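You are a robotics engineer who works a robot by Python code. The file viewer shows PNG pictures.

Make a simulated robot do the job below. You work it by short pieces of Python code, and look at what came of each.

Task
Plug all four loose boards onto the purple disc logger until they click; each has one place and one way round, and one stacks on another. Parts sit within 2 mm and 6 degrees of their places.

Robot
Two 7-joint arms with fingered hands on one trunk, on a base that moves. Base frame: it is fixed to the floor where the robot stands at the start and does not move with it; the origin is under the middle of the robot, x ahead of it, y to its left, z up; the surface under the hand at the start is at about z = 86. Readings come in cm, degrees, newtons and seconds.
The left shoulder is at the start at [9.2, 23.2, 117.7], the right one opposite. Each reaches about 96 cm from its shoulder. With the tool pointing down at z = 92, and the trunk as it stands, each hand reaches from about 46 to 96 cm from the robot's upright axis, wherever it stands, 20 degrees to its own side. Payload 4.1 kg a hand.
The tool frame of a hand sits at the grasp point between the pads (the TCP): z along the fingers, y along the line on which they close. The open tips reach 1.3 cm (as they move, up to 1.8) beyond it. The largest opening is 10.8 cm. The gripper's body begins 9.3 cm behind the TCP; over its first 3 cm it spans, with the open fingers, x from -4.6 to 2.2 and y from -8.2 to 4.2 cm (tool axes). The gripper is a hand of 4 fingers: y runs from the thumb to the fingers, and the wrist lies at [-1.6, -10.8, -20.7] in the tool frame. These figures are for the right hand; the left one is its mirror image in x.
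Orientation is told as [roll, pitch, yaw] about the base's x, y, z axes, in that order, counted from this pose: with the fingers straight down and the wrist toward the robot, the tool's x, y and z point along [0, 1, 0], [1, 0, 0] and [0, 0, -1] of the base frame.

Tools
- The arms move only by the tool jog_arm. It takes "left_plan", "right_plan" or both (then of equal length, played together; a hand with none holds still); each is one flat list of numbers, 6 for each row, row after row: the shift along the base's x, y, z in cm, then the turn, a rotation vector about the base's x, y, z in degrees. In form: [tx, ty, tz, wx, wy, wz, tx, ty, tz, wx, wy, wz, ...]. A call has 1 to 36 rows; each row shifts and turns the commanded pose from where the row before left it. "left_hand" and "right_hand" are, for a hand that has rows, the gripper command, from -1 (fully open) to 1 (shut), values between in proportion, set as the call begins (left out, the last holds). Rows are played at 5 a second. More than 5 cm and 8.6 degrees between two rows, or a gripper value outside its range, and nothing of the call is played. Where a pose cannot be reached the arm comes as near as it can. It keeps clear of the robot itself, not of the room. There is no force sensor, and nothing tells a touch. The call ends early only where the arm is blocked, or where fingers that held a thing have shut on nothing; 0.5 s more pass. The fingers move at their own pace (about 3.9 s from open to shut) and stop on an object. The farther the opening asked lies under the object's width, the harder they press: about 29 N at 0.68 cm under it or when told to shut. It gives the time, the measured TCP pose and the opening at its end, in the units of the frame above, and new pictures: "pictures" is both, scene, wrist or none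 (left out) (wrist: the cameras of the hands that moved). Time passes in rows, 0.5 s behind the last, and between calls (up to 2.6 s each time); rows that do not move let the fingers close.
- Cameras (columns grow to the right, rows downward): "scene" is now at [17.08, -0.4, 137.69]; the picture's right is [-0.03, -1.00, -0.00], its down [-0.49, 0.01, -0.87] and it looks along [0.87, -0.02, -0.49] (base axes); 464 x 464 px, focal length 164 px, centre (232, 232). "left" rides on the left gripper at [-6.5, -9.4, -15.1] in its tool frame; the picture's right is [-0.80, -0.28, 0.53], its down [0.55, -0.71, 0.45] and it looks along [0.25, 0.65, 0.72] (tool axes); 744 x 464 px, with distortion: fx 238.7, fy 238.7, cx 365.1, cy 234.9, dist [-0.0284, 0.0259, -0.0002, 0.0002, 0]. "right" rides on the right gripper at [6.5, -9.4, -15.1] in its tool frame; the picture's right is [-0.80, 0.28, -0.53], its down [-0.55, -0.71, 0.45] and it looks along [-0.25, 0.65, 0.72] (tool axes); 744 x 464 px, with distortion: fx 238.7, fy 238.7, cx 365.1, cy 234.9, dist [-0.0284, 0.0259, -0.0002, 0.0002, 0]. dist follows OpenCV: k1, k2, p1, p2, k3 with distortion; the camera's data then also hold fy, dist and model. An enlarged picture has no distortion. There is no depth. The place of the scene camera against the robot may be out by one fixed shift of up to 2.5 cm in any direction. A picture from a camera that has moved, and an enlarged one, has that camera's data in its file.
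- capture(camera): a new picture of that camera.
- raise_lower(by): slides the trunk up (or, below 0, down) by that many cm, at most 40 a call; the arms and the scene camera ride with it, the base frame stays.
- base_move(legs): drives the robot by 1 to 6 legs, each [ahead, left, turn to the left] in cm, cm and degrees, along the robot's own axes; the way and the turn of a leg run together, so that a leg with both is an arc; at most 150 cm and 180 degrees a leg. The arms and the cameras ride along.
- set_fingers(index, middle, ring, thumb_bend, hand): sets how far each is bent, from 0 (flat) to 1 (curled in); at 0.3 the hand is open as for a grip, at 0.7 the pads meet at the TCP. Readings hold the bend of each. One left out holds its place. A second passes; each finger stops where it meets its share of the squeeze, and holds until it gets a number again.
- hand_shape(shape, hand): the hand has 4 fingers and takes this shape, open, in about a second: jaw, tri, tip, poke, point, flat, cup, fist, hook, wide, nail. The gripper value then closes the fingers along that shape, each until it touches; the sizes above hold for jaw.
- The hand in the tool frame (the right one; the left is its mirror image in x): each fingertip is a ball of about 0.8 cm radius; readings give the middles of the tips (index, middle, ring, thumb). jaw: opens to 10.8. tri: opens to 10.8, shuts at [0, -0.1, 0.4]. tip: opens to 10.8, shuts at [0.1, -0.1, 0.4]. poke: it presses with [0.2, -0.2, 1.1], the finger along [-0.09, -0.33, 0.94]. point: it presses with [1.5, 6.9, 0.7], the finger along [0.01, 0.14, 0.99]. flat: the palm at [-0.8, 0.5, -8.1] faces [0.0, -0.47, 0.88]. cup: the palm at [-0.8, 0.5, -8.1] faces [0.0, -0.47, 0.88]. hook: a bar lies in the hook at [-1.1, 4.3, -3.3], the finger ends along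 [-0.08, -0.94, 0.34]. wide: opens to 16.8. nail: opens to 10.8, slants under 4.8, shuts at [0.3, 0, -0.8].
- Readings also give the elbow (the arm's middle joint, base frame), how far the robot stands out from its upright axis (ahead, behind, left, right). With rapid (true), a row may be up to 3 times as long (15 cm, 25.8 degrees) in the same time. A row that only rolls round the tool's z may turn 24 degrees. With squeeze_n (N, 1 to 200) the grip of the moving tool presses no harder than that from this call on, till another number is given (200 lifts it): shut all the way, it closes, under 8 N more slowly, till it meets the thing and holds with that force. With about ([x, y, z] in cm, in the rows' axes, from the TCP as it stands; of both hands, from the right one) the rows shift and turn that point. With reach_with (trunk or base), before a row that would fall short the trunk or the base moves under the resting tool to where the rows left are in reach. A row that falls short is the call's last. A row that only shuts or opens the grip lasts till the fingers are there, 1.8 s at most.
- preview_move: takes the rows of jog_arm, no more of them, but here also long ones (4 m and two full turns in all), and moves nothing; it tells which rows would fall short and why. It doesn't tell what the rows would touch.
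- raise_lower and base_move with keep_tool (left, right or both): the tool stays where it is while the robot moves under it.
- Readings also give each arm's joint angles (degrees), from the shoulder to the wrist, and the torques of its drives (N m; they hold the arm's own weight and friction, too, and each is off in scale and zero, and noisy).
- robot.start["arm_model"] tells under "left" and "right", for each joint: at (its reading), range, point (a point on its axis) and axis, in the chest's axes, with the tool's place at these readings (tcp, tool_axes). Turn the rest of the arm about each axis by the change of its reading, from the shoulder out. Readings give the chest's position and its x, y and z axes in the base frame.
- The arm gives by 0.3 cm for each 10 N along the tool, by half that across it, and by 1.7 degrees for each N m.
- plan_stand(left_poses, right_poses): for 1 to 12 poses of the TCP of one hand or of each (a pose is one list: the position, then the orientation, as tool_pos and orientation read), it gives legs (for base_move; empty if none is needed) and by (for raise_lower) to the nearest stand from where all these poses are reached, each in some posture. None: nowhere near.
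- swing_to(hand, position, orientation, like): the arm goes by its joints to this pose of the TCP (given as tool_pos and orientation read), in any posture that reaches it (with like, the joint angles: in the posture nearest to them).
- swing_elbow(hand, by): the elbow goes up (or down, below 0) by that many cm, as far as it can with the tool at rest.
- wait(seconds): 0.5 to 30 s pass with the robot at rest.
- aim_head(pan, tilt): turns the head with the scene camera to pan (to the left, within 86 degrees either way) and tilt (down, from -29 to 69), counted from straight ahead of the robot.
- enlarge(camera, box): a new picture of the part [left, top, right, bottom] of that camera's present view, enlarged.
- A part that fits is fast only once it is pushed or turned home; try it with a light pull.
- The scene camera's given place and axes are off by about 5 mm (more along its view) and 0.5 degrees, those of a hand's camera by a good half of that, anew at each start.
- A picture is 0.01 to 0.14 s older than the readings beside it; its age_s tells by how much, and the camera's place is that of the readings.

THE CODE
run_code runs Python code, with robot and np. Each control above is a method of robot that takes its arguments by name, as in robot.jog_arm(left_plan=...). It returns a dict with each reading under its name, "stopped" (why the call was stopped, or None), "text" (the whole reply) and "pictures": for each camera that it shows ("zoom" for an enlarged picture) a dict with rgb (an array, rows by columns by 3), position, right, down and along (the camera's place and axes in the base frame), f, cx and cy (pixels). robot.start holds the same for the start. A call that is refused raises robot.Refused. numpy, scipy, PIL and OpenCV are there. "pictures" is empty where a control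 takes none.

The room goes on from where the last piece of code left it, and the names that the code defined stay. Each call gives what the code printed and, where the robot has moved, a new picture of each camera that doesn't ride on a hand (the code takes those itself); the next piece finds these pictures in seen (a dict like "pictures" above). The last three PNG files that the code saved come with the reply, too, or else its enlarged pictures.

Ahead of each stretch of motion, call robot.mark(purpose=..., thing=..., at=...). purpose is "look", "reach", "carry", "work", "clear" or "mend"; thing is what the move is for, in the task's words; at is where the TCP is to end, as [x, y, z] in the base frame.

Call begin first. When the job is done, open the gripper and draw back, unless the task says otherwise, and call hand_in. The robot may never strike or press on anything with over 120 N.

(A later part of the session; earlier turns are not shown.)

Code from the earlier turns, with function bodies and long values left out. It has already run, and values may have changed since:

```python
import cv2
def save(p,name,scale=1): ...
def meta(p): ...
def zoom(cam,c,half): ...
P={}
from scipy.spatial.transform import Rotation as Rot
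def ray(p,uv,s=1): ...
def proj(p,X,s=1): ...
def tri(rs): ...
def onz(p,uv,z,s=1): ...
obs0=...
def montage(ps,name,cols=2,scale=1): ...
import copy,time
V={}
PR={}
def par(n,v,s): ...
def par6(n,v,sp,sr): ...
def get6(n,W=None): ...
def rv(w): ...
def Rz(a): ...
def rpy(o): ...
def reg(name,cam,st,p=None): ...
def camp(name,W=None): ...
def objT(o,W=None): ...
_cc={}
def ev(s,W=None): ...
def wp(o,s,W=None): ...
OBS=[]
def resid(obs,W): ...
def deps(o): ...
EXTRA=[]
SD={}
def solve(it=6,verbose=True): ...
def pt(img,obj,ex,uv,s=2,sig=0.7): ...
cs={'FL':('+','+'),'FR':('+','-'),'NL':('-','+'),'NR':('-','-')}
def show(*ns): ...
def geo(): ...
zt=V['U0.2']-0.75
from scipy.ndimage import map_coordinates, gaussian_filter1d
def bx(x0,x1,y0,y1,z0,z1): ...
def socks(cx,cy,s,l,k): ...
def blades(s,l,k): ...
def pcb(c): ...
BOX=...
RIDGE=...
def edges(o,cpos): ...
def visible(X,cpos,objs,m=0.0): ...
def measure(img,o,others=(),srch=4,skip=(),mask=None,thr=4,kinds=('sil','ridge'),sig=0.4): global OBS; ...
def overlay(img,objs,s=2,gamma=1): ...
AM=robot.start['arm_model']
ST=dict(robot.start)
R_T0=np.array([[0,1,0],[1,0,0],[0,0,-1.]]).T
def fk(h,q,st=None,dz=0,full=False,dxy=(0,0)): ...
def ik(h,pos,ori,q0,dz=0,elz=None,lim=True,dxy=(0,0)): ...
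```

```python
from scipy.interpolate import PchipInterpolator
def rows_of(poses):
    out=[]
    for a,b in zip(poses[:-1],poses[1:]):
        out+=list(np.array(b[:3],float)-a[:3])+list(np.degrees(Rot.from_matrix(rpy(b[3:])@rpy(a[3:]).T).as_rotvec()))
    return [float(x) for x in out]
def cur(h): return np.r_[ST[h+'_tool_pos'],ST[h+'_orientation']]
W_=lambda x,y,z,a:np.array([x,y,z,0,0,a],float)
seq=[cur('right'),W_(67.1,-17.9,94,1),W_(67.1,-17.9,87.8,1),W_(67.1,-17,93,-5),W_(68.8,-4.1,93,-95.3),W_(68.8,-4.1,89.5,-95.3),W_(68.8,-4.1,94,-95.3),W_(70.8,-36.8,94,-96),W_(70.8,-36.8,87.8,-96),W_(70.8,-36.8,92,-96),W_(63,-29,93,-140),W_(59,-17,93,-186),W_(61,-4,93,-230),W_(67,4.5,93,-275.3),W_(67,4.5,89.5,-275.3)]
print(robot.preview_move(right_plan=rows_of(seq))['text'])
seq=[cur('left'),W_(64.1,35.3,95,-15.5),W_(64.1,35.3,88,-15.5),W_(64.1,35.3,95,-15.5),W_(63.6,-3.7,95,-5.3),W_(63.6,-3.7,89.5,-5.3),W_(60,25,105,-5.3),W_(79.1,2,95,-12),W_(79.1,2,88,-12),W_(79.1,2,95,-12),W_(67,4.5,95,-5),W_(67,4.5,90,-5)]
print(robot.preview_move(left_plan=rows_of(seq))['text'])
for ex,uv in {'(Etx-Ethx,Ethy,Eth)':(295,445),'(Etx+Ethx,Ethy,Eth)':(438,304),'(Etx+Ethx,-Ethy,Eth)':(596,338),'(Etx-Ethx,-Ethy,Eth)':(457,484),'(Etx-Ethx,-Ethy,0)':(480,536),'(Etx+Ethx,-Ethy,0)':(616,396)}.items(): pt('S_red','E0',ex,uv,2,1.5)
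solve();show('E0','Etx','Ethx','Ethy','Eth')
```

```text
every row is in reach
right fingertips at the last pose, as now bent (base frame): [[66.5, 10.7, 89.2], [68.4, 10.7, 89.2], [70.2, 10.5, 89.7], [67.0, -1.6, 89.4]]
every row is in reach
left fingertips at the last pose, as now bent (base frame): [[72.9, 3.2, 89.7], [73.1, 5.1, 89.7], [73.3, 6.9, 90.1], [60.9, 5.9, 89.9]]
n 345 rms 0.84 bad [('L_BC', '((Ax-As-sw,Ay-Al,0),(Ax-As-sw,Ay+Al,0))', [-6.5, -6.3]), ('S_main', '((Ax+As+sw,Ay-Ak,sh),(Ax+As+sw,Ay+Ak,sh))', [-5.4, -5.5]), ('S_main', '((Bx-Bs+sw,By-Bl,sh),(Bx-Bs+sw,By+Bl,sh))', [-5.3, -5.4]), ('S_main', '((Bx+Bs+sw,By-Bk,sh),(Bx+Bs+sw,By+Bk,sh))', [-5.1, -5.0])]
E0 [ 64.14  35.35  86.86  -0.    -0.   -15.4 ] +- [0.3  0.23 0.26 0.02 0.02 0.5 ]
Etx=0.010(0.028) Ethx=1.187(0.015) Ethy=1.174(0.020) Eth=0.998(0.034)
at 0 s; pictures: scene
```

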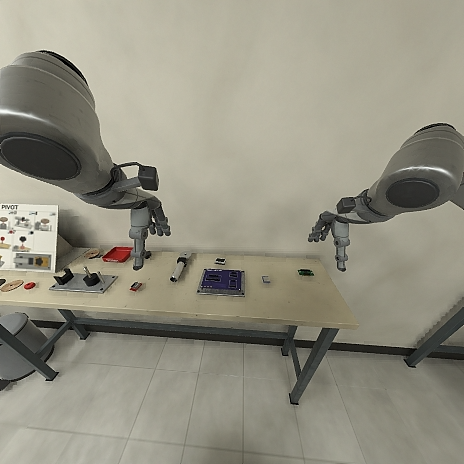

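```python
CMD={h:cur(h) for h in ('left','right')}
for h in CMD: CMD[h][3:]=0
LOG=[];STN=[0]
def upd(r,h=None):
    ST.update({k:v for k,v in r.items() if k!='pictures'});STN[0]+=1;LOG.append(dict(ST,cmd=copy.deepcopy(CMD)))
    if h:
        print('t',r['t'],'stopped',r['stopped'],'| cmd',CMD[h],'meas',cur(h),'w',r[h+'_width'])
        print(' tips',r[h+'_fingertips'],'bend',r[h+'_bend']);print(' q',r[h+'_joint angles'],'tau',r[h+'_joint torques'],'chest',r['chest position'])
def path(h,wps,v=3.5,w=7.5,nmin=2):
    K=np.array([CMD[h]]+[np.array(p,float) for p in wps])
    d=np.maximum(np.linalg.norm(np.diff(K[:,:3],axis=0),axis=1)/v,np.linalg.norm(np.diff(K[:,3:],axis=0),axis=1)/w)+1e-6
    s=np.r_[0,np.cumsum(d)];f=PchipInterpolator(s,K)
    ss=np.linspace(0,s[-1],400);Q=f(ss)
    dd=np.maximum(np.linalg.norm(np.diff(Q[:,:3],axis=0),axis=1)/v,np.linalg.norm(np.diff(Q[:,3:],axis=0),axis=1)/w)+1e-9;a=np.r_[0,np.cumsum(dd)]
    n=nmin
    while True:
        k=np.arange(n);sp=np.minimum(1,np.minimum(k+1,n-k)/2.6)
        if sp.sum()>=a[-1]: break
        n+=1
    return f(np.interp(np.r_[0,np.cumsum(sp)]/sp.sum()*a[-1],a,ss))
def gval(w): return float(np.clip(1-2*w/10.8,-1,1))
def go(h,wps,width=None,v=3.5,w=7.5,nmin=2,hold=0,**kw):
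    Q=path(h,wps,v,w,nmin);a={h+'_plan':rows_of(list(Q))+[0.]*6*hold}
    if width is not None: a[h+'_hand']=gval(width)
    r=robot.jog_arm(**a,**kw);CMD[h]=Q[-1].copy();upd(r,h);return r
def shot(name,cam,X,half=38):
    nm='_f'+cam
    if nm not in P or P[nm].get('stn')!=STN[0]:
        reg(nm,cam,STN[0],robot.capture(camera=cam)['pictures'][cam]);P[nm]['stn']=STN[0]
    c=camp(nm);c.pop('dist',None);uv=proj(c,X)
    reg(name,cam,STN[0],zoom(cam,uv,half));return P[name]
def tipsW(h):
    c=cur(h);return np.array(ST[h+'_fingertips'])@(rpy(c[3:])@R_T0).T+c[:3]
robot.mark(purpose='reach',thing='red board',at=[64.1,35.3,88.3])
upd(robot.hand_shape(shape='tri',hand='left'),'left')
r=go('left',[W_(60,31,101,-13),W_(64.14,35.35,92.5,-15.4)],width=5.0)
print(r['text'])
shot('L1_red','left',get6('E0')[:3]+[0,0,.5],45);shot('S1_red','scene',get6('E0')[:3]+[0,0,3],24)
save(P['_fleft'],'o0.png',2);save(overlay('L1_red',['E0']),'o1.png');save(overlay('S1_red',['E0']),'o2.png')
```

```text
t 0.9 stopped None | cmd [ 46.54  14.22 118.44   0.     0.     0.  ] meas [ 46.56  14.26 118.47   0.1    0.     0.  ] w 10.55
 tips [[-1.04, 6.12, 0.39], [0.95, 6.15, 0.36], [2.7, -0.84, -5.74], [0.67, -6.04, 0.17]] bend [0.3, 0.3, 0.94, 0.31]
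 q [97.2, 67.2, -48.6, 121.4, -92.6, 101.6, -105.1] tau [18.25, 4.54, 8.74, -3.64, 0.0, -0.09, -0.08] chest [0.47, -0.09, 115.23]
t 4.7 stopped None | cmd [ 64.14  35.35  92.5    0.     0.   -15.4 ] meas [ 63.89  35.7   92.74   0.1    0.2  -15.3 ] w 4.89
 tips [[-0.86, 3.18, 0.41], [0.99, 3.14, 0.33], [2.7, -0.75, -6.02], [0.33, -3.26, 0.34]] bend [0.52, 0.52, 0.95, 0.52]
 q [54.6, 80.1, -54.2, 95.7, -99.3, 50.9, -164.1] tau [19.34, 14.0, 12.11, 1.16, 0.82, -0.58, -0.16] chest [0.42, 0.05, 115.29]
t: 4.7
left_tool_pos: [63.89, 35.7, 92.74]
left_orientation: [0.1, 0.2, -15.3]
left_width: 4.89
left_shape: tri
left_bend: [0.52, 0.52, 0.95, 0.52]
left_fingertips: [[-0.86, 3.18, 0.41], [0.99, 3.14, 0.33], [2.7, -0.75, -6.02], [0.33, -3.26, 0.34]]
left_joint angles: [54.6, 80.1, -54.2, 95.7, -99.3, 50.9, -164.1]
left_joint torques: [19.34, 14.0, 12.11, 1.16, 0.82, -0.58, -0.16]
left_elbow: [25.87, 58.2, 116.46]
right_tool_pos: [50.65, -27.01, 113.71]
right_orientation: [0.1, 0.1, -0.1]
right_width: 10.81
right_shape: jaw
right_bend: [0.3, 0.3, 0.3, 0.3]
right_fingertips: [[0.89, 6.07, 0.48], [-0.98, 6.22, 0.41], [-2.79, 6.22, -0.06], [-0.69, -6.13, 0.21]]
right_joint angles: [63.7, 76.7, -21.8, 119.7, -100.6, 99.9, -128.2]
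right_joint torques: [17.7, 8.28, 6.24, -2.62, -0.04, -0.6, 0.07]
right_elbow: [28.63, -56.27, 119.95]
left joints allow a turn about the tool's z of: [0.0, -350.0]
trunk travel left (down, up): [-66.0, 28.0]
robot x, y, heading: [-0.25, -0.15, 0.3]
stands out: [71.2, 28.9, 65.0, 64.4]
chest position: [0.42, 0.05, 115.29]
chest axes: [[1.0, 0.0, -0.0036], [0.0, 1.0, -0.0003], [0.0036, 0.0003, 1.0]]
head pan, tilt: [-1.6, 28.8]
at 5 s; pictures: scene, o0.png, o1.png, o2.png
```

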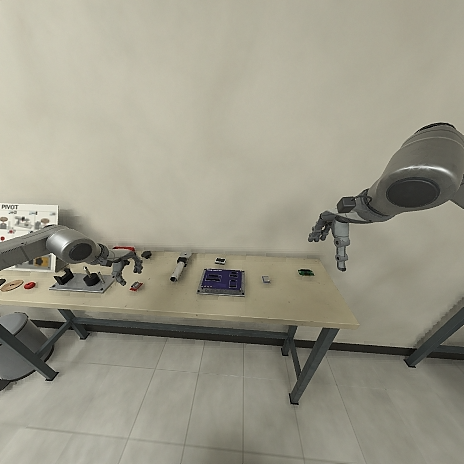

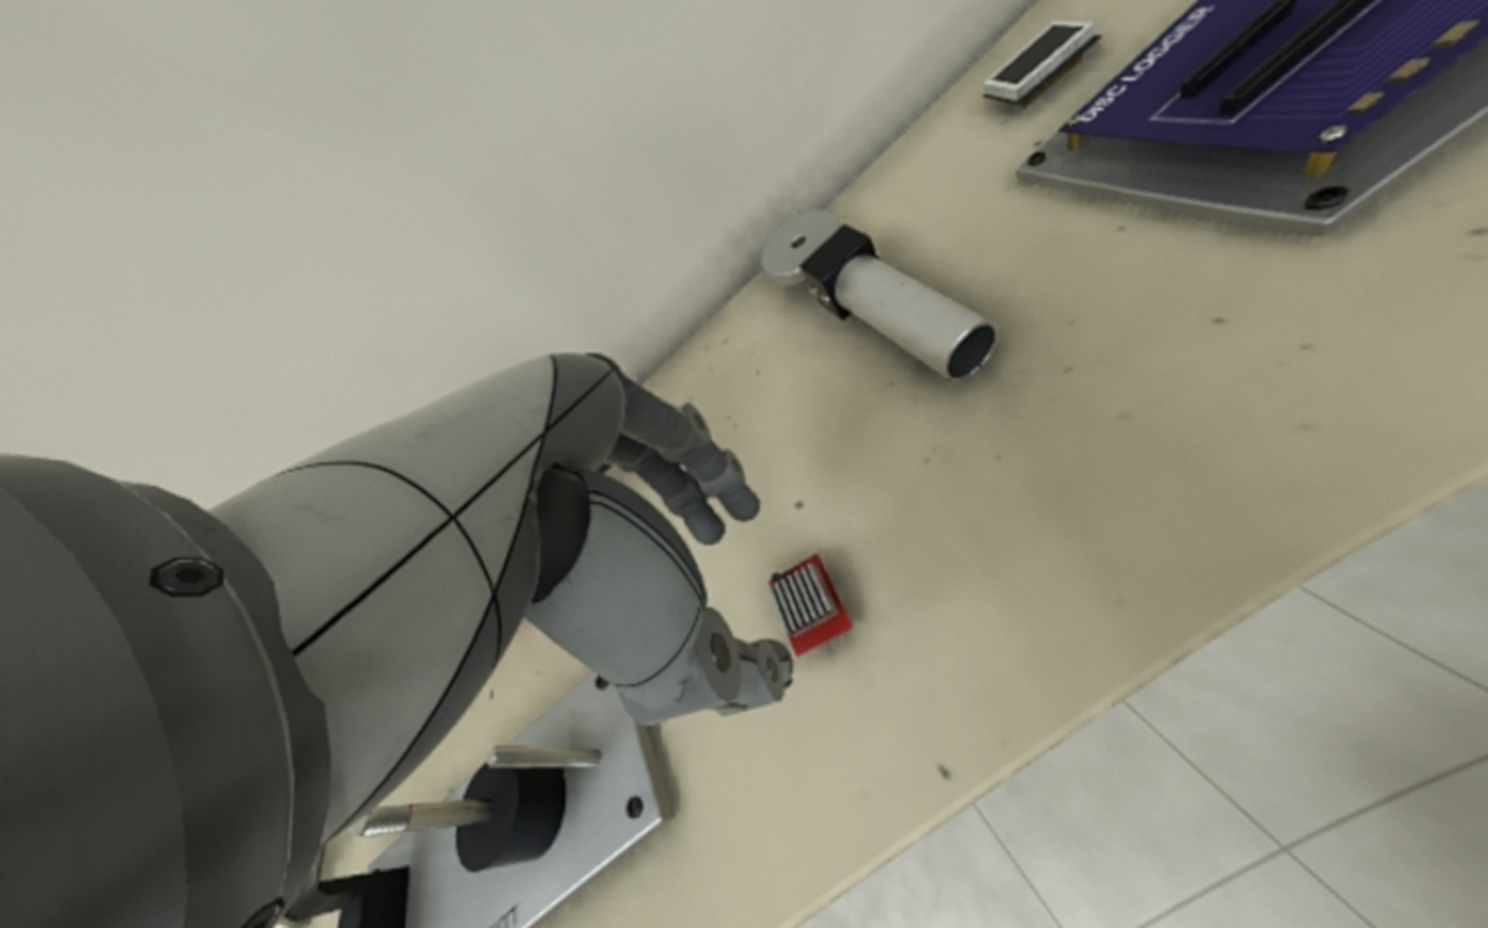

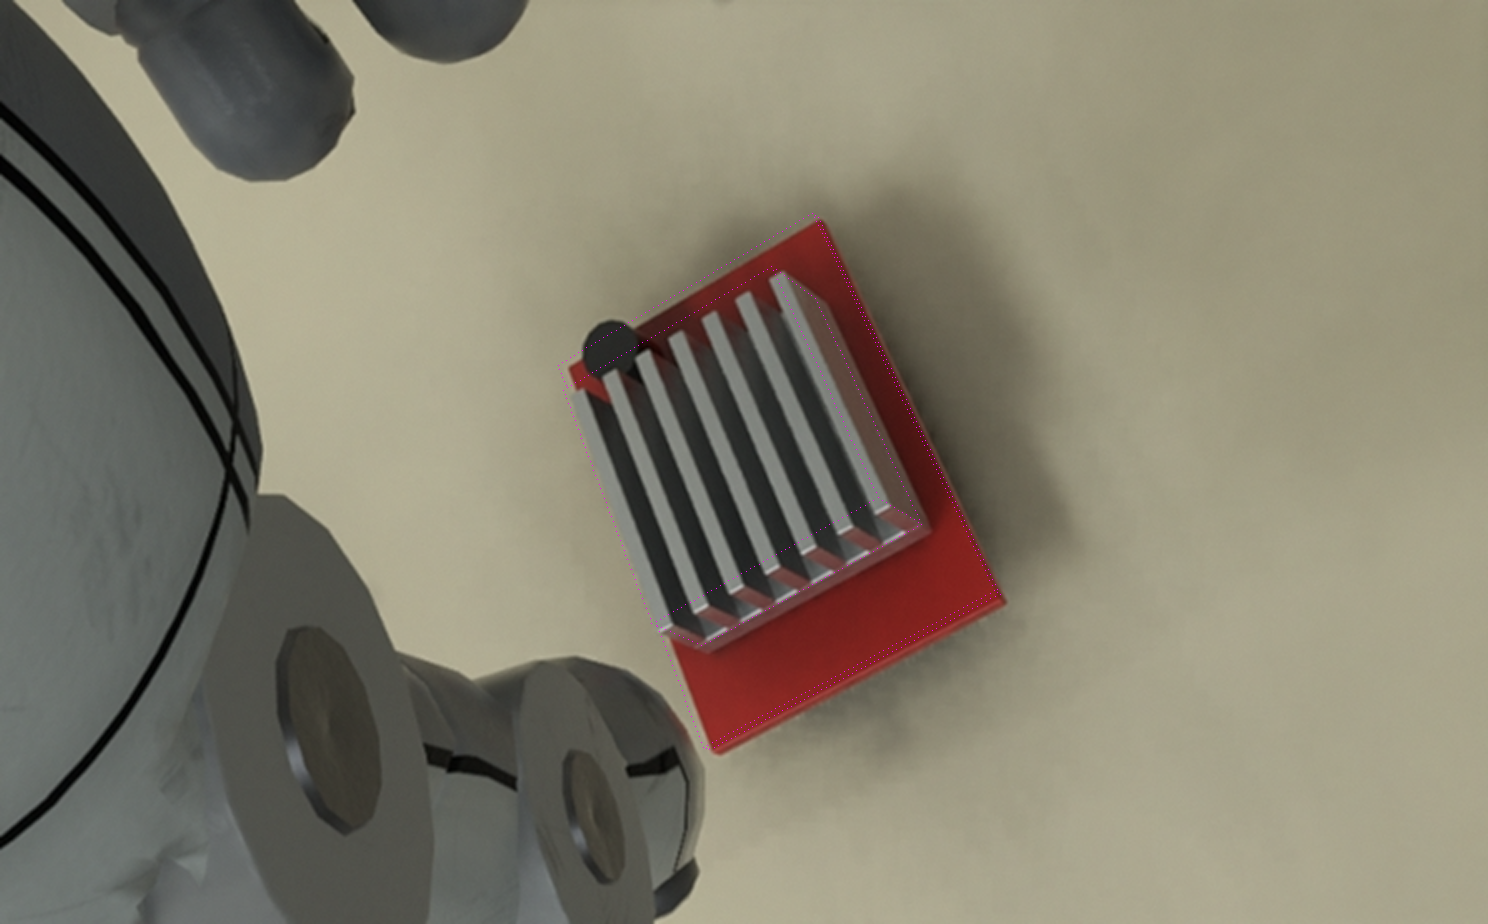

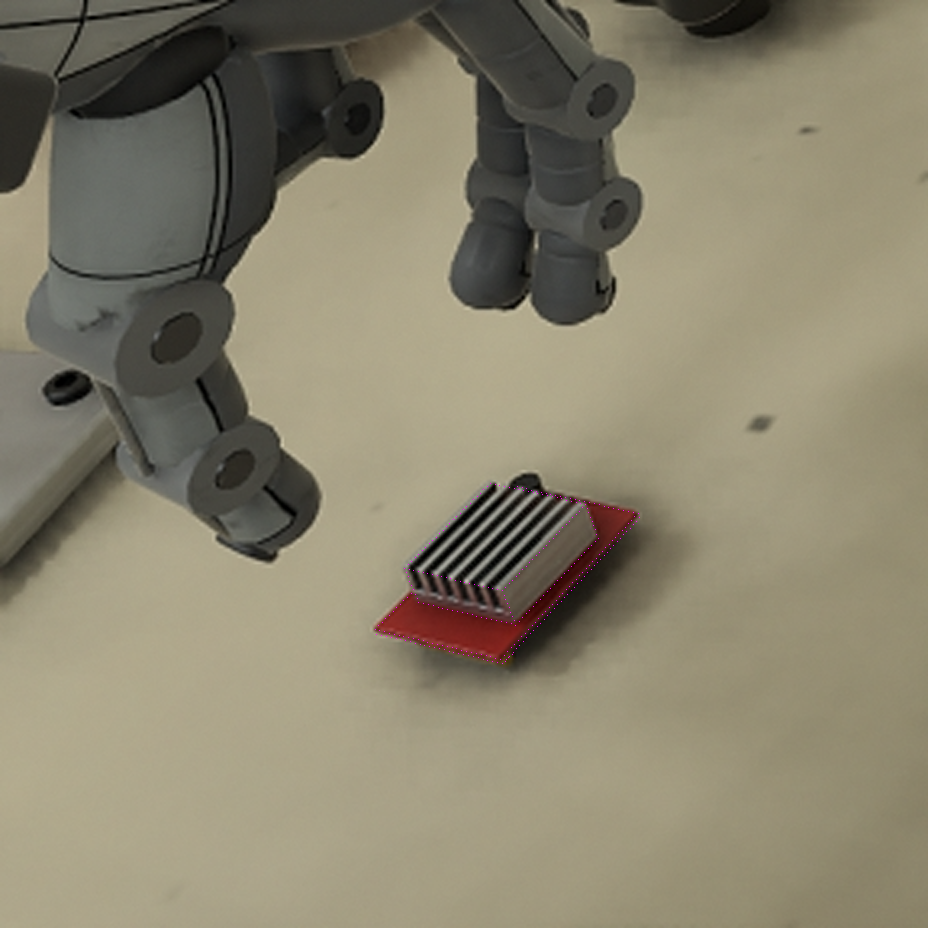

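```python
OBS[:]=[o for o in OBS if 'bh' not in o['ex'] and 'bw' not in o['ex']]
OBS[:]=[o for o in OBS if not(o['img']=='S_main' and 'sh' in o['ex'])]
V['bh']=.7;PR['bh']=(.7,.05)
par('Gs2',1.05,.2);BOX['G']['short']=bx('Gs2-sw','Gs2+sw','-Gk','Gk','0','sh')
for ex,uv in {'(Ehx,Ehy,0)':(568,368),'(Ehx,-Ehy,0)':(821,219),'(-Ehx,-Ehy,0)':(1002,599),'(-Ehx,Ehy,0)':(711,751),'(Etx-Ethx,Ethy,Eth)':(659,634),'(Etx+Ethx,Ethy,Eth)':(571,395),'(Etx+Ethx,-Ethy,Eth)':(782,270),'(Etx-Ethx,-Ethy,Eth)':(888,505),'(Etx-Ethx,-Ethy,0)':(930,533)}.items(): pt('L1_red','E0',ex,uv,2,1.2)
solve()
shot('L1_A','left',wp('M','(Ax,Ay+2,0)'),70);shot('S1_M','scene',get6('M')[:3],32);shot('L1_D','left',get6('D0')[:3],40)
for s in (9,4):
    print(measure('L1_A','M',srch=s,thr=3),measure('S1_M','M',srch=s/2+1,kinds=('ridge',)),measure('S1_red','E0',sig=.8,srch=3),measure('L1_red','E0',sig=.8),measure('L1_D','D0',srch=s,sig=.8))
    for c in 'RLS': measure(c+'_green','G0',srch=3,sig=.8,thr=2.5);measure(c+'_disp','D0',sig=.8,thr=2.5,srch=3)
    solve()
show('M','E0','c_left','s_left2','c_scene','th','bh','bw','bcl','Gs','Gs2','sh')
def drawtips(I,img,h,s=2,r=0.8):
    c=camp(img)
    for T in tipsW(h):
        d=T-c['position'];D=np.linalg.norm(d);d/=D;a=np.cross(d,[0,0,1]);a/=np.linalg.norm(a);b=np.cross(d,a)
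        th=np.linspace(0,2*np.pi,80)
        for p in proj(c,np.r_[T+r*(np.cos(th)[:,None]*a+np.sin(th)[:,None]*b),T[None]],s):
            if np.abs(p).max()<5000: cv2.circle(I,(int(p[0]),int(p[1])),1,(0,255,0),-1)
    return I
shot('L1_tips','left',cur('left')[:3],65)
save(drawtips(overlay('L1_tips',['E0']),'L1_tips','left'),'o0.png');save(overlay('L1_A',['M','D0']),'o1.png');save(drawtips(overlay('S1_red',['E0']),'S1_red','left'),'o2.png')
```

```text
n 349 rms 0.68 bad [('L_BC', '((Ax-As-sw,Ay-Al,0),(Ax-As-sw,Ay+Al,0))', [-6.5, -6.3]), ('L_disp', '((-Dhx,-Dhy,-th),(Dhx,-Dhy,-th))', [-3.4, -3.4]), ('R_A', '((Ax-As-sw,Ay+Al,sh),(Ax-As+sw,Ay+Al,sh))', [2.9, 3.3])]
Traceback (most recent call last):
  File "code12", line 7, in <module>
    shot('L1_A','left',wp('M','(Ax,Ay+2,0)'),70);shot('S1_M','scene',get6('M')[:3],32);shot('L1_D','left',get6('D0')[:3],40)
    ~~~~^^^^^^^^^^^^^^^^^^^^^^^^^^^^^^^^^^^^^^^^
  File "code11", line 31, in shot
    reg(name,cam,STN[0],zoom(cam,uv,half));return P[name]
                        ~~~~^^^^^^^^^^^^^
  File "code3", line 3, in zoom
    r=robot.enlarge(camera=cam,box=box)
Refused: -17 is not a number from 0 to 464
at 5 s; pictures: none, as the robot has not moved
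```

```python
def zoom(cam,c,half):
    Wd=464 if cam=='scene' else 744;hx=half if cam=='scene' else min(371,half*744/464)
    x=np.clip(c[0],hx,Wd-hx);y=np.clip(c[1],half,464-half)
    return robot.enlarge(camera=cam,box=[int(round(x-hx)),int(round(y-half)),int(round(x+hx)),int(round(y+half))])['pictures']['zoom']
shot('L1_A','left',wp('M','(Ax,Ay+2,0)'),70);shot('S1_M','scene',get6('M')[:3],32);shot('L1_D','left',get6('D0')[:3],40)
for s in (9,4):
    print(measure('L1_A','M',srch=s,thr=3),measure('S1_M','M',srch=s/2+1,kinds=('ridge',)),measure('S1_red','E0',sig=.8,srch=3),measure('L1_red','E0',sig=.8),measure('L1_D','D0',srch=s,sig=.8))
    for c in 'RLS': measure(c+'_green','G0',srch=3,sig=.8,thr=2.5);measure(c+'_disp','D0',sig=.8,thr=2.5,srch=3)
    solve()
show('M','E0','c_left','s_left2','c_scene','th','bh','bw','bcl','Gs','Gs2','sh')
def drawtips(I,img,h,s=2,r=0.8):
    c=camp(img)
    for T in tipsW(h):
        d=T-c['position'];D=np.linalg.norm(d);d/=D;a=np.cross(d,[0,0,1]);a/=np.linalg.norm(a);b=np.cross(d,a)
        th=np.linspace(0,2*np.pi,80)
        for p in proj(c,np.r_[T+r*(np.cos(th)[:,None]*a+np.sin(th)[:,None]*b),T[None]],s):
            if np.abs(p).max()<5000: cv2.circle(I,(int(p[0]),int(p[1])),1,(0,255,0),-1)
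    return I
shot('L1_tips','left',cur('left')[:3],65)
save(drawtips(overlay('L1_tips',['E0']),'L1_tips','left'),'o0.png');save(overlay('L1_A',['M','D0']),'o1.png');save(drawtips(overlay('S1_red',['E0']),'S1_red','left'),'o2.png')
```

```text
17 12 11 9 9
n 418 rms 1.21 bad [('L1_A', '((Ax+As+sw,Ay-Ak,sh),(Ax+As+sw,Ay+Ak,sh))', [-18.7, -18.5]), ('L1_A', '((Ax-As-sw,Ay-Al,0),(Ax-As-sw,Ay+Al,0))', [-9.3, -9.2]), ('L_BC', '((Ax-As-sw,Ay-Al,0),(Ax-As-sw,Ay+Al,0))', [-6.6, -6.5]), ('L1_D', '((Dtx1,-Dthy,Dth),(Dtx1,Dthy,Dth))', [-5.2, -5.3])]
17 12 11 9 9
n 417 rms 0.6 bad [('L_BC', '((Ax-As-sw,Ay-Al,0),(Ax-As-sw,Ay+Al,0))', [-6.7, -6.5]), ('R_A', '((Ax-As-sw,Ay+Al,sh),(Ax-As+sw,Ay+Al,sh))', [3.6, 3.9])]
M [66.64  0.75 88.08 -0.   -0.   -5.27] +- [0.21 0.17 0.24 0.02 0.02 0.16]
E0 [ 64.06  35.33  86.88  -0.     0.   -15.64] +- [0.23 0.18 0.24 0.02 0.02 0.23]
c_left [-0.18 -0.33  0.14 -0.08 -0.25  0.01] +- [0.18 0.18 0.26 0.12 0.13 0.15]
s_left2 [-0.   -0.01  0.    0.01 -0.02 -0.02] +- [0.05 0.05 0.05 0.09 0.09 0.08]
c_scene [ 1.17 -0.65 -0.98 -0.38  0.14 -0.54] +- [0.22 0.21 0.31 0.12 0.16 0.12]
th=0.142(0.008) bh=0.752(0.025) bw=0.070(0.022) bcl=0.221(0.036) Gs=1.108(0.012) Gs2=1.092(0.012) sh=0.699(0.006)
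at 5 s; pictures: o0.png, o1.png, o2.png
```

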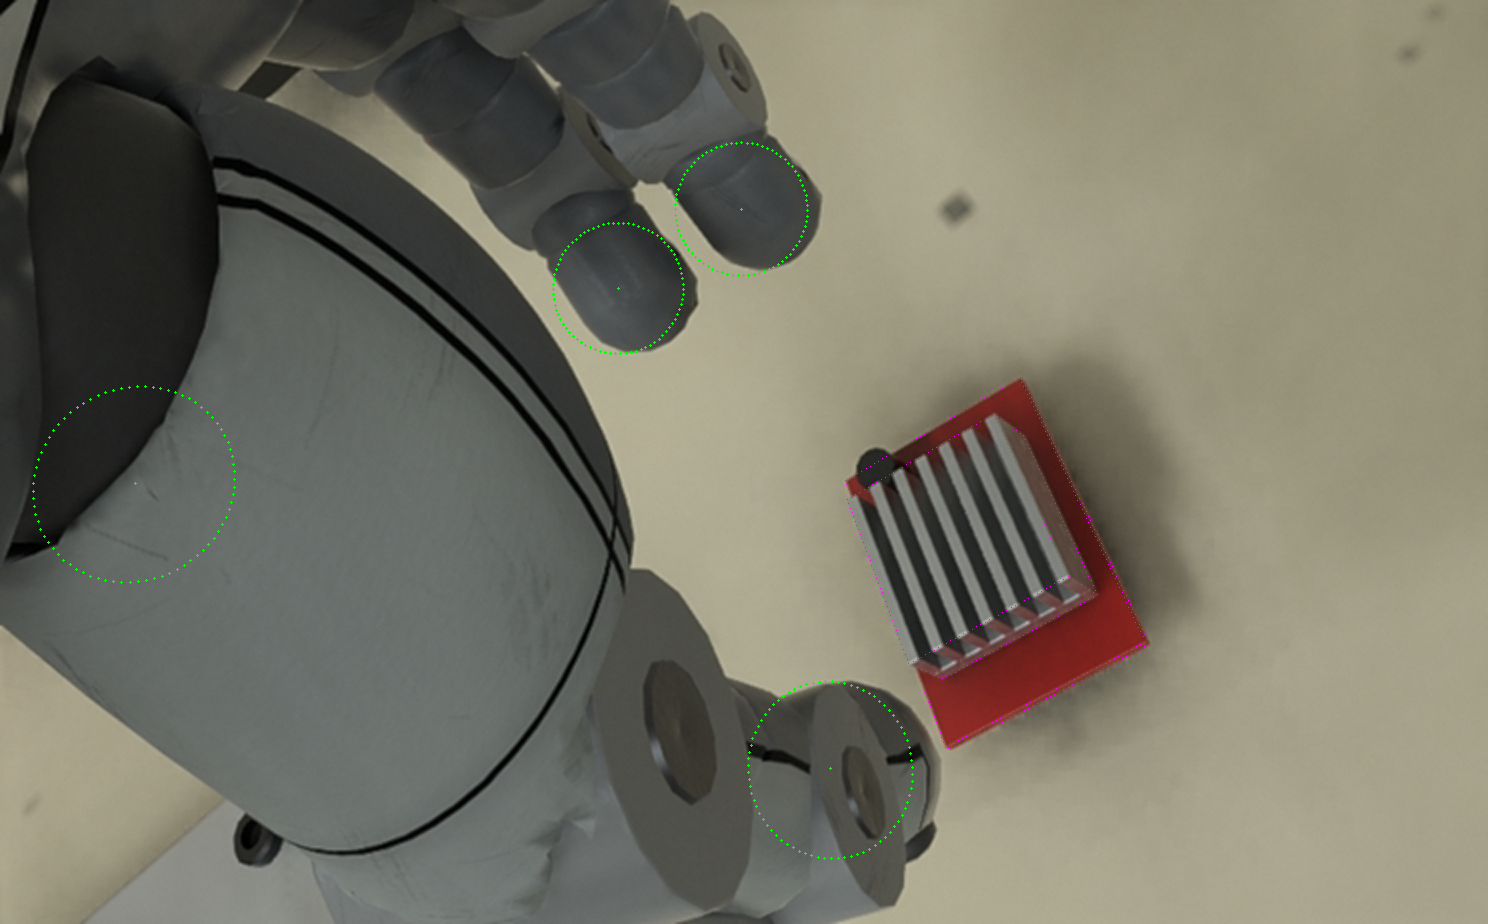

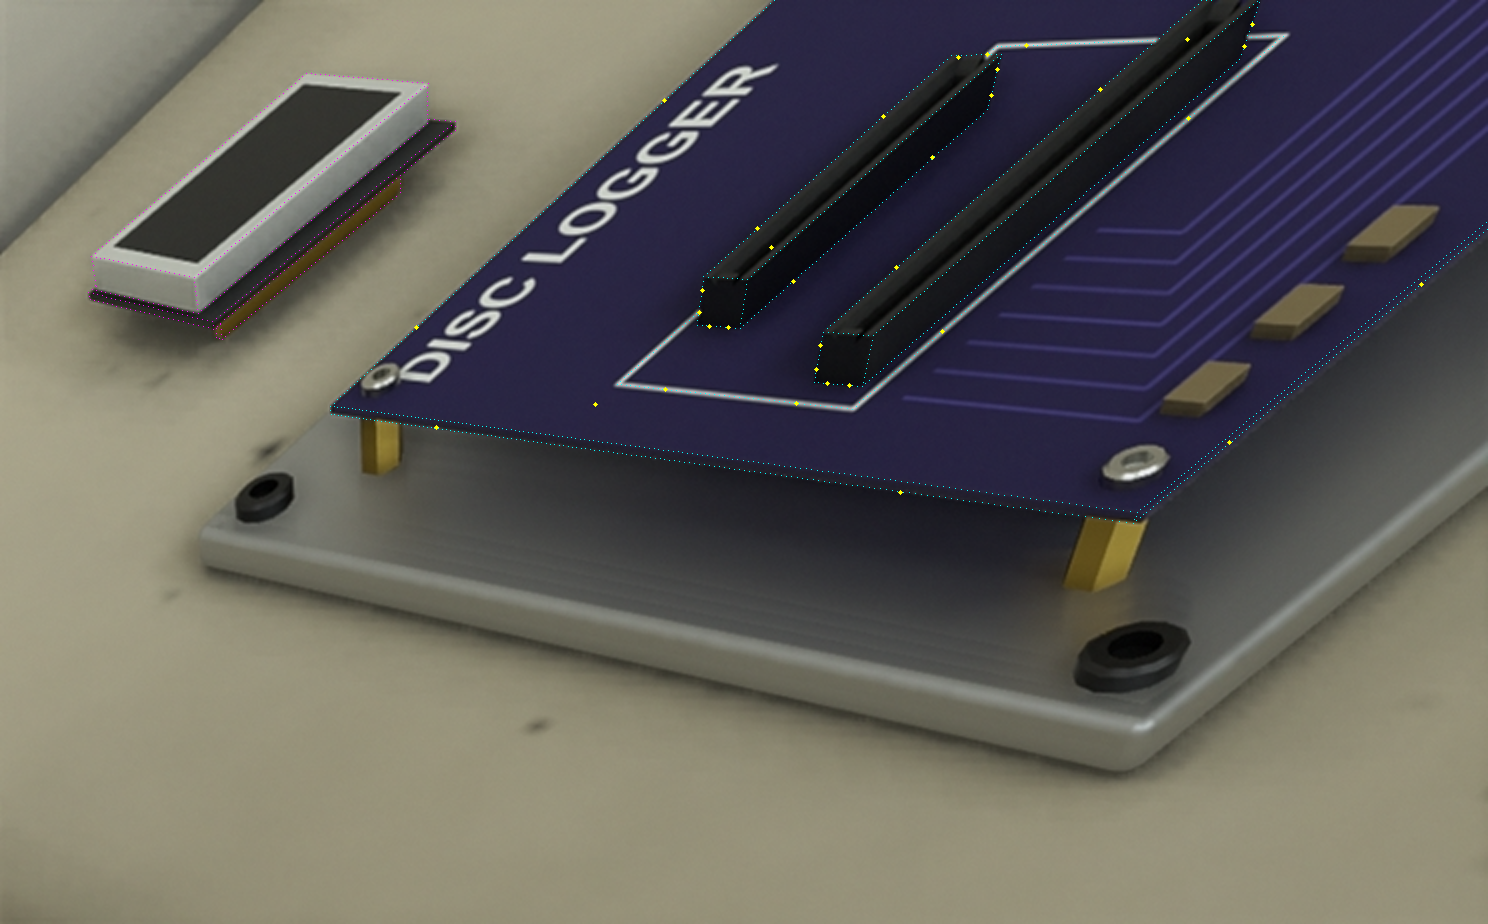

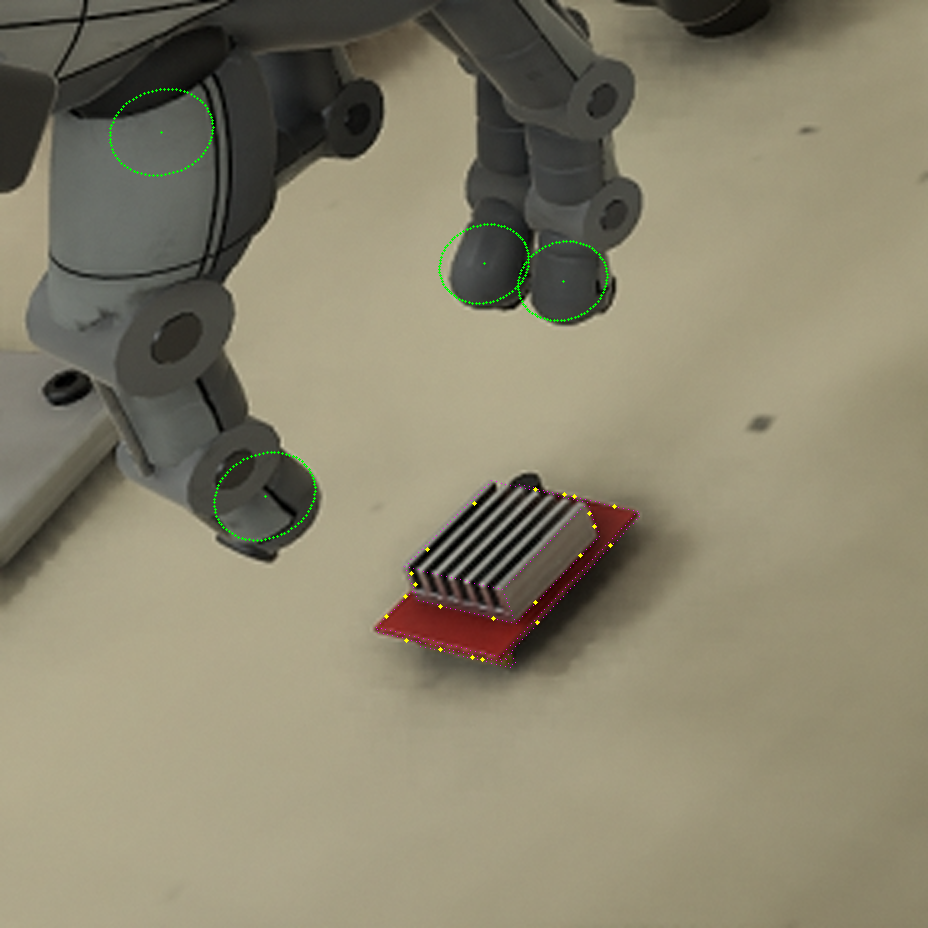

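```python
def toolobj(n,h):
    c=cur(h);par6(n,[*c[:3],c[3],c[4],c[5]],0.04,0.1)
def tipobs(img,n,h,i,uv,s=2,sig=3):
    p=R_T0@np.array(ST[h+'_fingertips'][i]);pt(img,n,'(%.3f,%.3f,%.3f)'%tuple(p),uv,s,sig)
toolobj('T1','left')
tipobs('L1_tips','T1','left',0,(750,207));tipobs('L1_tips','T1','left',1,(627,289));tipobs('S1_red','T1','left',0,(569,285),sig=2);tipobs('S1_red','T1','left',1,(490,268),sig=2)
solve();show('M','E0','G0','U0','D0','c_left','T1')
print(tipsW('left'))
print('nail',tri([ray(camp('L1_tips'),(933,828),2),ray(camp('S1_red'),(276,556),2)]))
print('seam corner',tri([ray(camp('L1_tips'),(920,748),2),ray(camp('S1_red'),(295,518),2)]))
print('joint',tri([ray(camp('L1_tips'),(865,792),2),ray(camp('S1_red'),(236,470),2)]))
print('idx joint',tri([ray(camp('L1_tips'),(736,66),2),ray(camp('S1_red'),(614,214),2)]))
print('idx nail',tri([ray(camp('L1_tips'),(821,205),2),ray(camp('S1_red'),(608,305),2)]))
print('plate corner bottom',tri([ray(camp('L1_A'),(1130,771),2),ray(camp('S_main'),(92,667),2),ray(camp('L_main'),(497,790),2)]))
```

```text
n 421 rms 0.6 bad [('L_BC', '((Ax-As-sw,Ay-Al,0),(Ax-As-sw,Ay+Al,0))', [-6.7, -6.5]), ('R_A', '((Ax-As-sw,Ay+Al,sh),(Ax-As+sw,Ay+Al,sh))', [3.6, 3.9])]
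M [66.62  0.81 88.19 -0.   -0.   -5.27] +- [0.14 0.08 0.12 0.02 0.02 0.15]
E0 [ 64.05  35.4   86.99  -0.     0.   -15.64] +- [0.11 0.07 0.13 0.02 0.02 0.22]
G0 [ 70.83 -36.65  86.99  -0.     0.   174.25] +- [0.21 0.12 0.13 0.02 0.02 0.19]
U0 [ 67.05 -17.78  86.99  -0.     0.    91.3 ] +- [0.17 0.1  0.13 0.02 0.02 0.19]
D0 [ 79.04   2.13  86.99   0.    -0.   -12.13] +- [0.14 0.09 0.13 0.02 0.02 0.19]
c_left [-0.27 -0.33  0.06 -0.07 -0.26  0.01] +- [0.08 0.08 0.17 0.11 0.12 0.14]
T1 [ 63.89  35.7   92.74   0.1    0.2  -15.3 ] +- [0.04 0.04 0.04 0.1  0.1  0.1 ]

[[66.73 34.03 92.32]
 [67.18 35.83 92.4 ]
 [63.9  38.49 98.77]
 [60.83 36.88 92.41]]
nail (array([60.07, 36.64, 91.7 ]), array([0.04, 0.04]))
seam corner (array([60.34, 36.12, 92.46]), array([0.03, 0.03]))
joint (array([59.48, 36.1 , 94.59]), array([0., 0.]))
idx joint (array([67.08, 32.85, 93.89]), array([0.02, 0.02]))
idx nail (array([66.61, 33.38, 91.7 ]), array([0.12, 0.12]))
plate corner bottom (array([60.58, 10.81, 86.16]), array([0.04, 0.04, 0.03]))
at 5 s; pictures: none, as the robot has not moved
```

```python
def off(h):
    d=cur(h)-CMD[h];d[5]=(d[5]+180)%360-180;return d
def goM(h,wps,**kw):
    d=off(h);return go(h,[np.array(p,float)-d for p in wps],**kw)
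r=goM('left',[W_(64.01,35.26,88.0,-15.6)],v=2.0)
shot('L2_red','left',get6('E0')[:3]+[0,0,.3],60);shot('S2_red','scene',get6('E0')[:3]+[0,0,1],20)
save(drawtips(overlay('L2_red',['E0']),'L2_red','left'),'o1.png');save(drawtips(overlay('S2_red',['E0']),'S2_red','left'),'o2.png')
```

```text
t 6.2 stopped None | cmd [ 64.26  34.91  87.76  -0.1   -0.2  -15.7 ] meas [ 64.14  34.95  87.93   0.1   -0.2  -15.8 ] w 4.89
 tips [[-0.86, 3.18, 0.41], [0.99, 3.14, 0.33], [2.7, -0.75, -6.02], [0.33, -3.26, 0.34]] bend [0.52, 0.52, 0.95, 0.52]
 q [51.5, 77.3, -55.6, 94.8, -103.4, 46.8, -163.0] tau [19.09, 14.18, 11.96, 1.43, 0.66, -0.63, -0.11] chest [0.43, 0.05, 115.3]
at 6 s; pictures: scene, o1.png, o2.png
```

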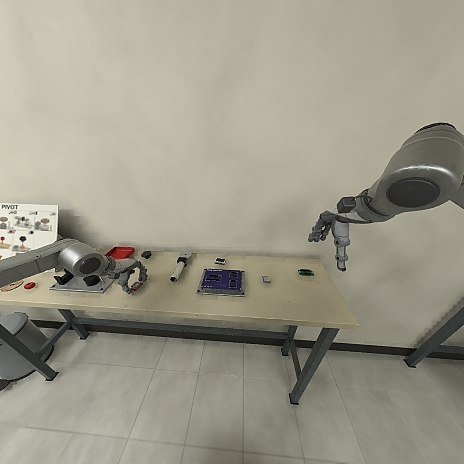

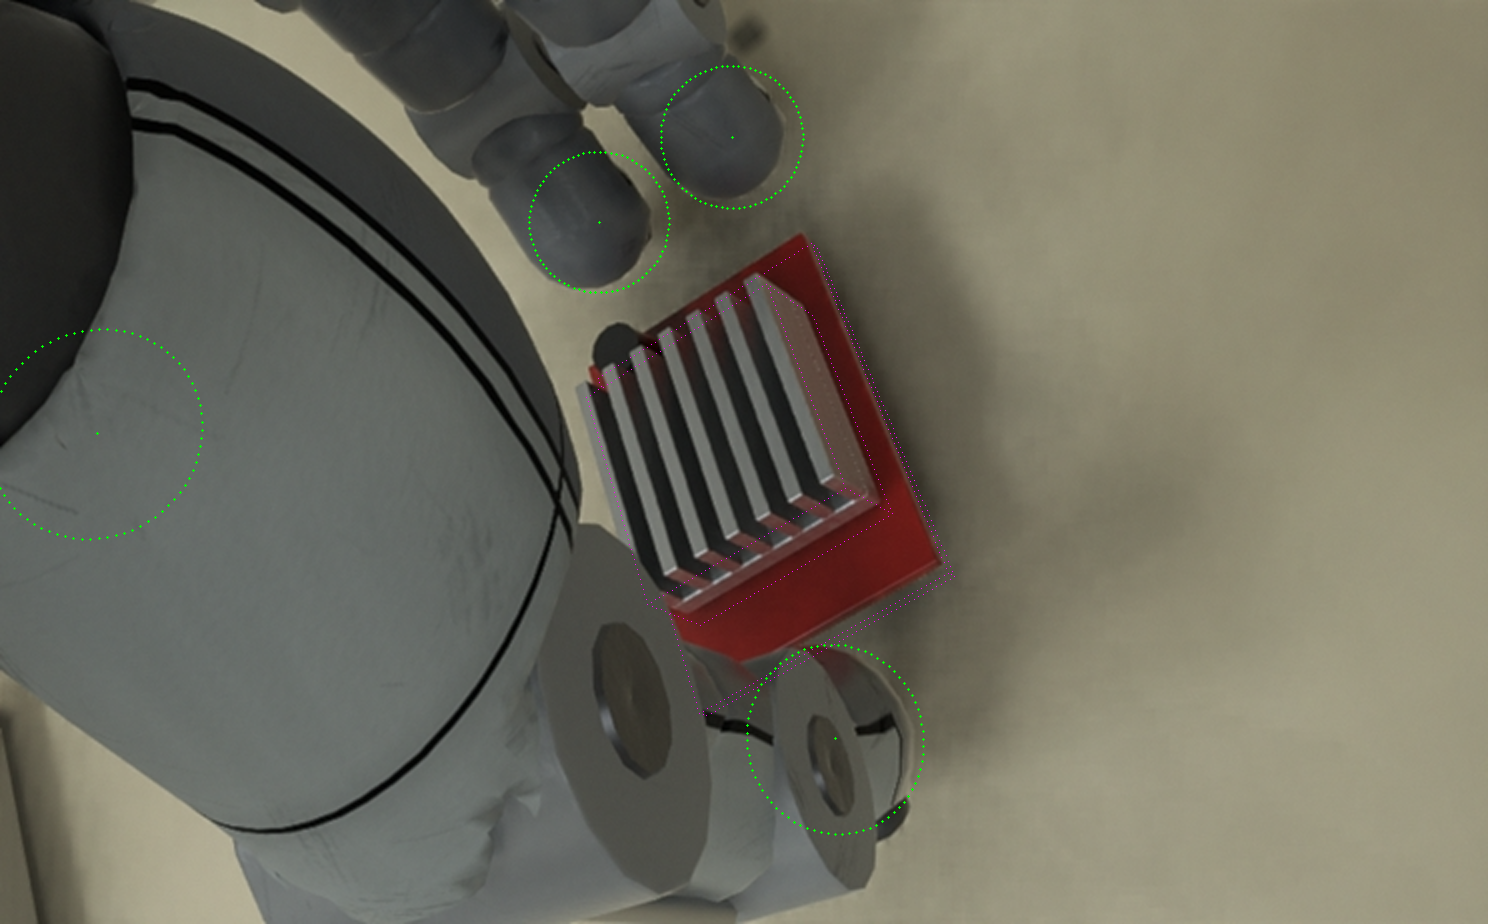

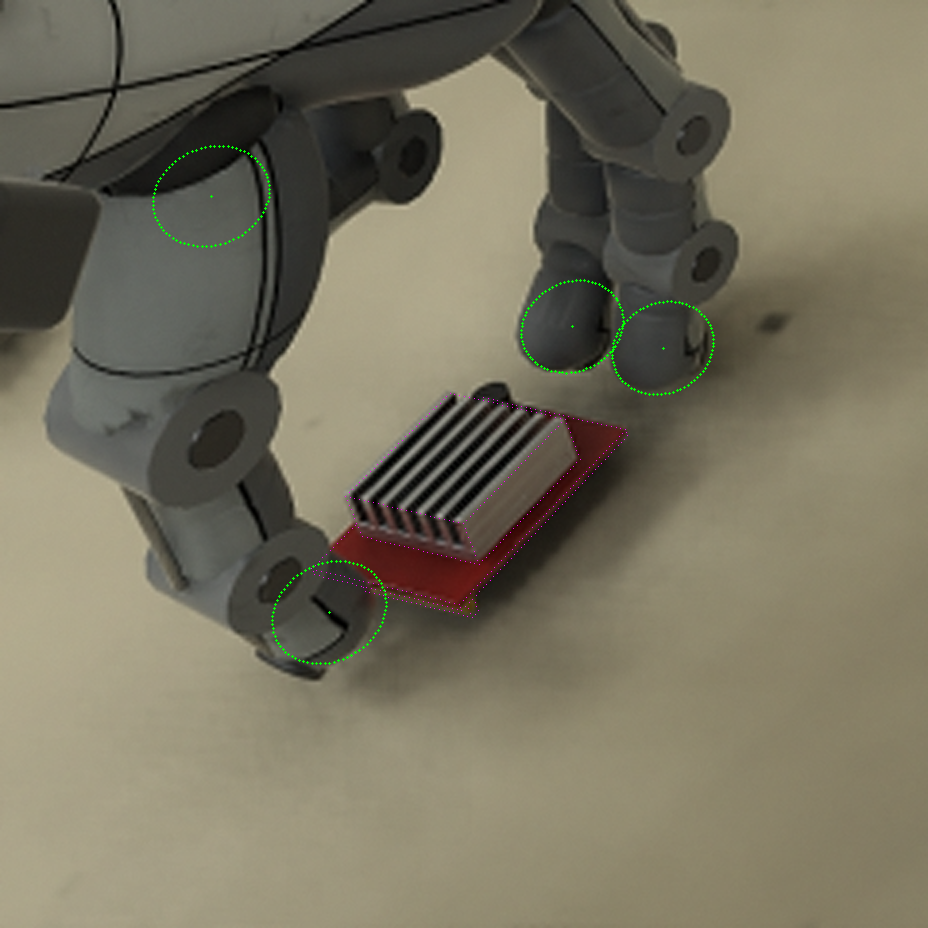

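```python
CAMT={'left':(np.array([-6.5,-9.4,-15.1]),np.array([[-0.80,-0.28,0.53],[0.55,-0.71,0.45],[0.25,0.65,0.72]]).T),'right':(np.array([6.5,-9.4,-15.1]),np.array([[-0.80,0.28,-0.53],[-0.55,-0.71,0.45],[-0.25,0.65,0.72]]).T)}
np.set_printoptions(precision=3)
for im,lg in [('L_main',dict(robot.start,cmd=LOG[0]['cmd'])),('L1_red',LOG[1]),('L1_tips',LOG[1]),('L1_A',LOG[1]),('L2_red',LOG[2]),('_fleft',LOG[2])]:
    camp(im);c=lg['cmd']['left'];Rt=rpy(c[3:])@R_T0
    Rm=rpy(lg['left_orientation'])@R_T0
    print(im,'cam in cmd frame',Rt.T@(P[im]['position']-c[:3]),'in meas frame',Rm.T@(P[im]['position']-lg['left_tool_pos']),(Rt.T@P[im]['R0'])[:,2],(Rm.T@P[im]['R0'])[:,2],'meas-cmd',lg['left_tool_pos']-c[:3],'fk-cmd',fk('left',lg['left_joint angles'],lg)[0]-c[:3])
for im in ['S_main','S1_red','S2_red']: print(P[im]['position'],P[im]['along'],P[im]['right'])
for s in (12,4):
    print(measure('L2_red','E0',sig=.8,srch=s),measure('S2_red','E0',sig=.8,srch=4));solve()
show('s_left2','s_left3','s_scene2','s_scene3')
for im,lg in [('L_main',dict(robot.start,cmd=LOG[0]['cmd'])),('L1_red',LOG[1]),('L2_red',LOG[2])]:
    c=lg['cmd']['left'];Rt=rpy(c[3:])@R_T0;print(Rt.T@(camp(im)['position']-c[:3]),Rt.T@camp(im)['along'])
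save(overlay('L2_red',['E0']),'o1.png')
```

```text
L_main cam in cmd frame [ -6.39  -9.3  -15.14] in meas frame [ -6.39  -9.3  -15.14] [0.25  0.648 0.719] [0.25  0.648 0.719] meas-cmd [0. 0. 0.] fk-cmd [-0.37   0.105  0.114]
L1_red cam in cmd frame [ -6.344  -9.59  -15.19 ] in meas frame [ -6.573  -9.319 -14.929] [0.251 0.647 0.72 ] [0.249 0.65  0.718] meas-cmd [-0.25  0.35  0.24] fk-cmd [-0.482  0.333  0.369]
L1_tips cam in cmd frame [ -6.344  -9.59  -15.19 ] in meas frame [ -6.573  -9.319 -14.929] [0.251 0.647 0.72 ] [0.249 0.65  0.718] meas-cmd [-0.25  0.35  0.24] fk-cmd [-0.482  0.333  0.369]
L1_A cam in cmd frame [ -6.344  -9.59  -15.19 ] in meas frame [ -6.573  -9.319 -14.929] [0.251 0.647 0.72 ] [0.249 0.65  0.718] meas-cmd [-0.25  0.35  0.24] fk-cmd [-0.482  0.333  0.369]
L2_red cam in cmd frame [ -6.459  -9.378 -15.292] in meas frame [ -6.428  -9.241 -15.144] [0.252 0.65  0.717] [0.251 0.65  0.717] meas-cmd [-0.12  0.04  0.17] fk-cmd [-0.359  0.141  0.438]
_fleft cam in cmd frame [ -6.459  -9.378 -15.292] in meas frame [ -6.428  -9.241 -15.144] [0.252 0.65  0.717] [0.251 0.65  0.717] meas-cmd [-0.12  0.04  0.17] fk-cmd [-0.359  0.141  0.438]
[ 17.08  -0.4  137.69] [ 0.874 -0.024 -0.485] [-0.028 -1.    -0.   ]
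[ 17.08  -0.29 137.65] [ 0.874 -0.025 -0.485] [-0.028 -1.     0.   ]
[ 17.1   -0.29 137.65] [ 0.874 -0.025 -0.486] [-0.028 -1.     0.   ]
10 11
n 442 rms 0.65 bad [('L_BC', '((Ax-As-sw,Ay-Al,0),(Ax-As-sw,Ay+Al,0))', [-6.7, -6.5]), ('R_A', '((Ax-As-sw,Ay+Al,sh),(Ax-As+sw,Ay+Al,sh))', [3.7, 4.0]), ('L2_red', '((-Ehx,-Ehy,-th),(Ehx,-Ehy,-th))', [-3.5, -3.4])]
10 11
n 442 rms 0.66 bad [('L_BC', '((Ax-As-sw,Ay-Al,0),(Ax-As-sw,Ay+Al,0))', [-6.7, -6.5]), ('R_A', '((Ax-As-sw,Ay+Al,sh),(Ax-As+sw,Ay+Al,sh))', [3.7, 4.0]), ('L2_red', '((-Ehx,-Ehy,-th),(Ehx,-Ehy,-th))', [-3.3, -3.3]), ('L2_red', '((-Ehx,Ehy,0),(Ehx,Ehy,0))', [3.1, -0.2])]
s_left2 [-0.024 -0.027  0.071  0.056 -0.039 -0.025] +- [0.043 0.045 0.046 0.084 0.087 0.083]
s_left3 [ 0.023  0.03  -0.093 -0.089  0.058  0.025] +- [0.046 0.047 0.05  0.107 0.107 0.115]
s_scene2 [ 0.014 -0.004 -0.015 -0.01   0.001  0.011] +- [0.055 0.056 0.049 0.08  0.077 0.081]
s_scene3 [ 0.007 -0.002 -0.01  -0.003 -0.013 -0.021] +- [0.058 0.058 0.059 0.088 0.081 0.106]

[ -6.352  -9.008 -15.43 ] [0.254 0.649 0.717]
[ -6.289  -9.257 -15.454] [0.255 0.648 0.717]
[ -6.453  -9.206 -15.624] [0.256 0.649 0.716]
at 6 s; pictures: o1.png
```

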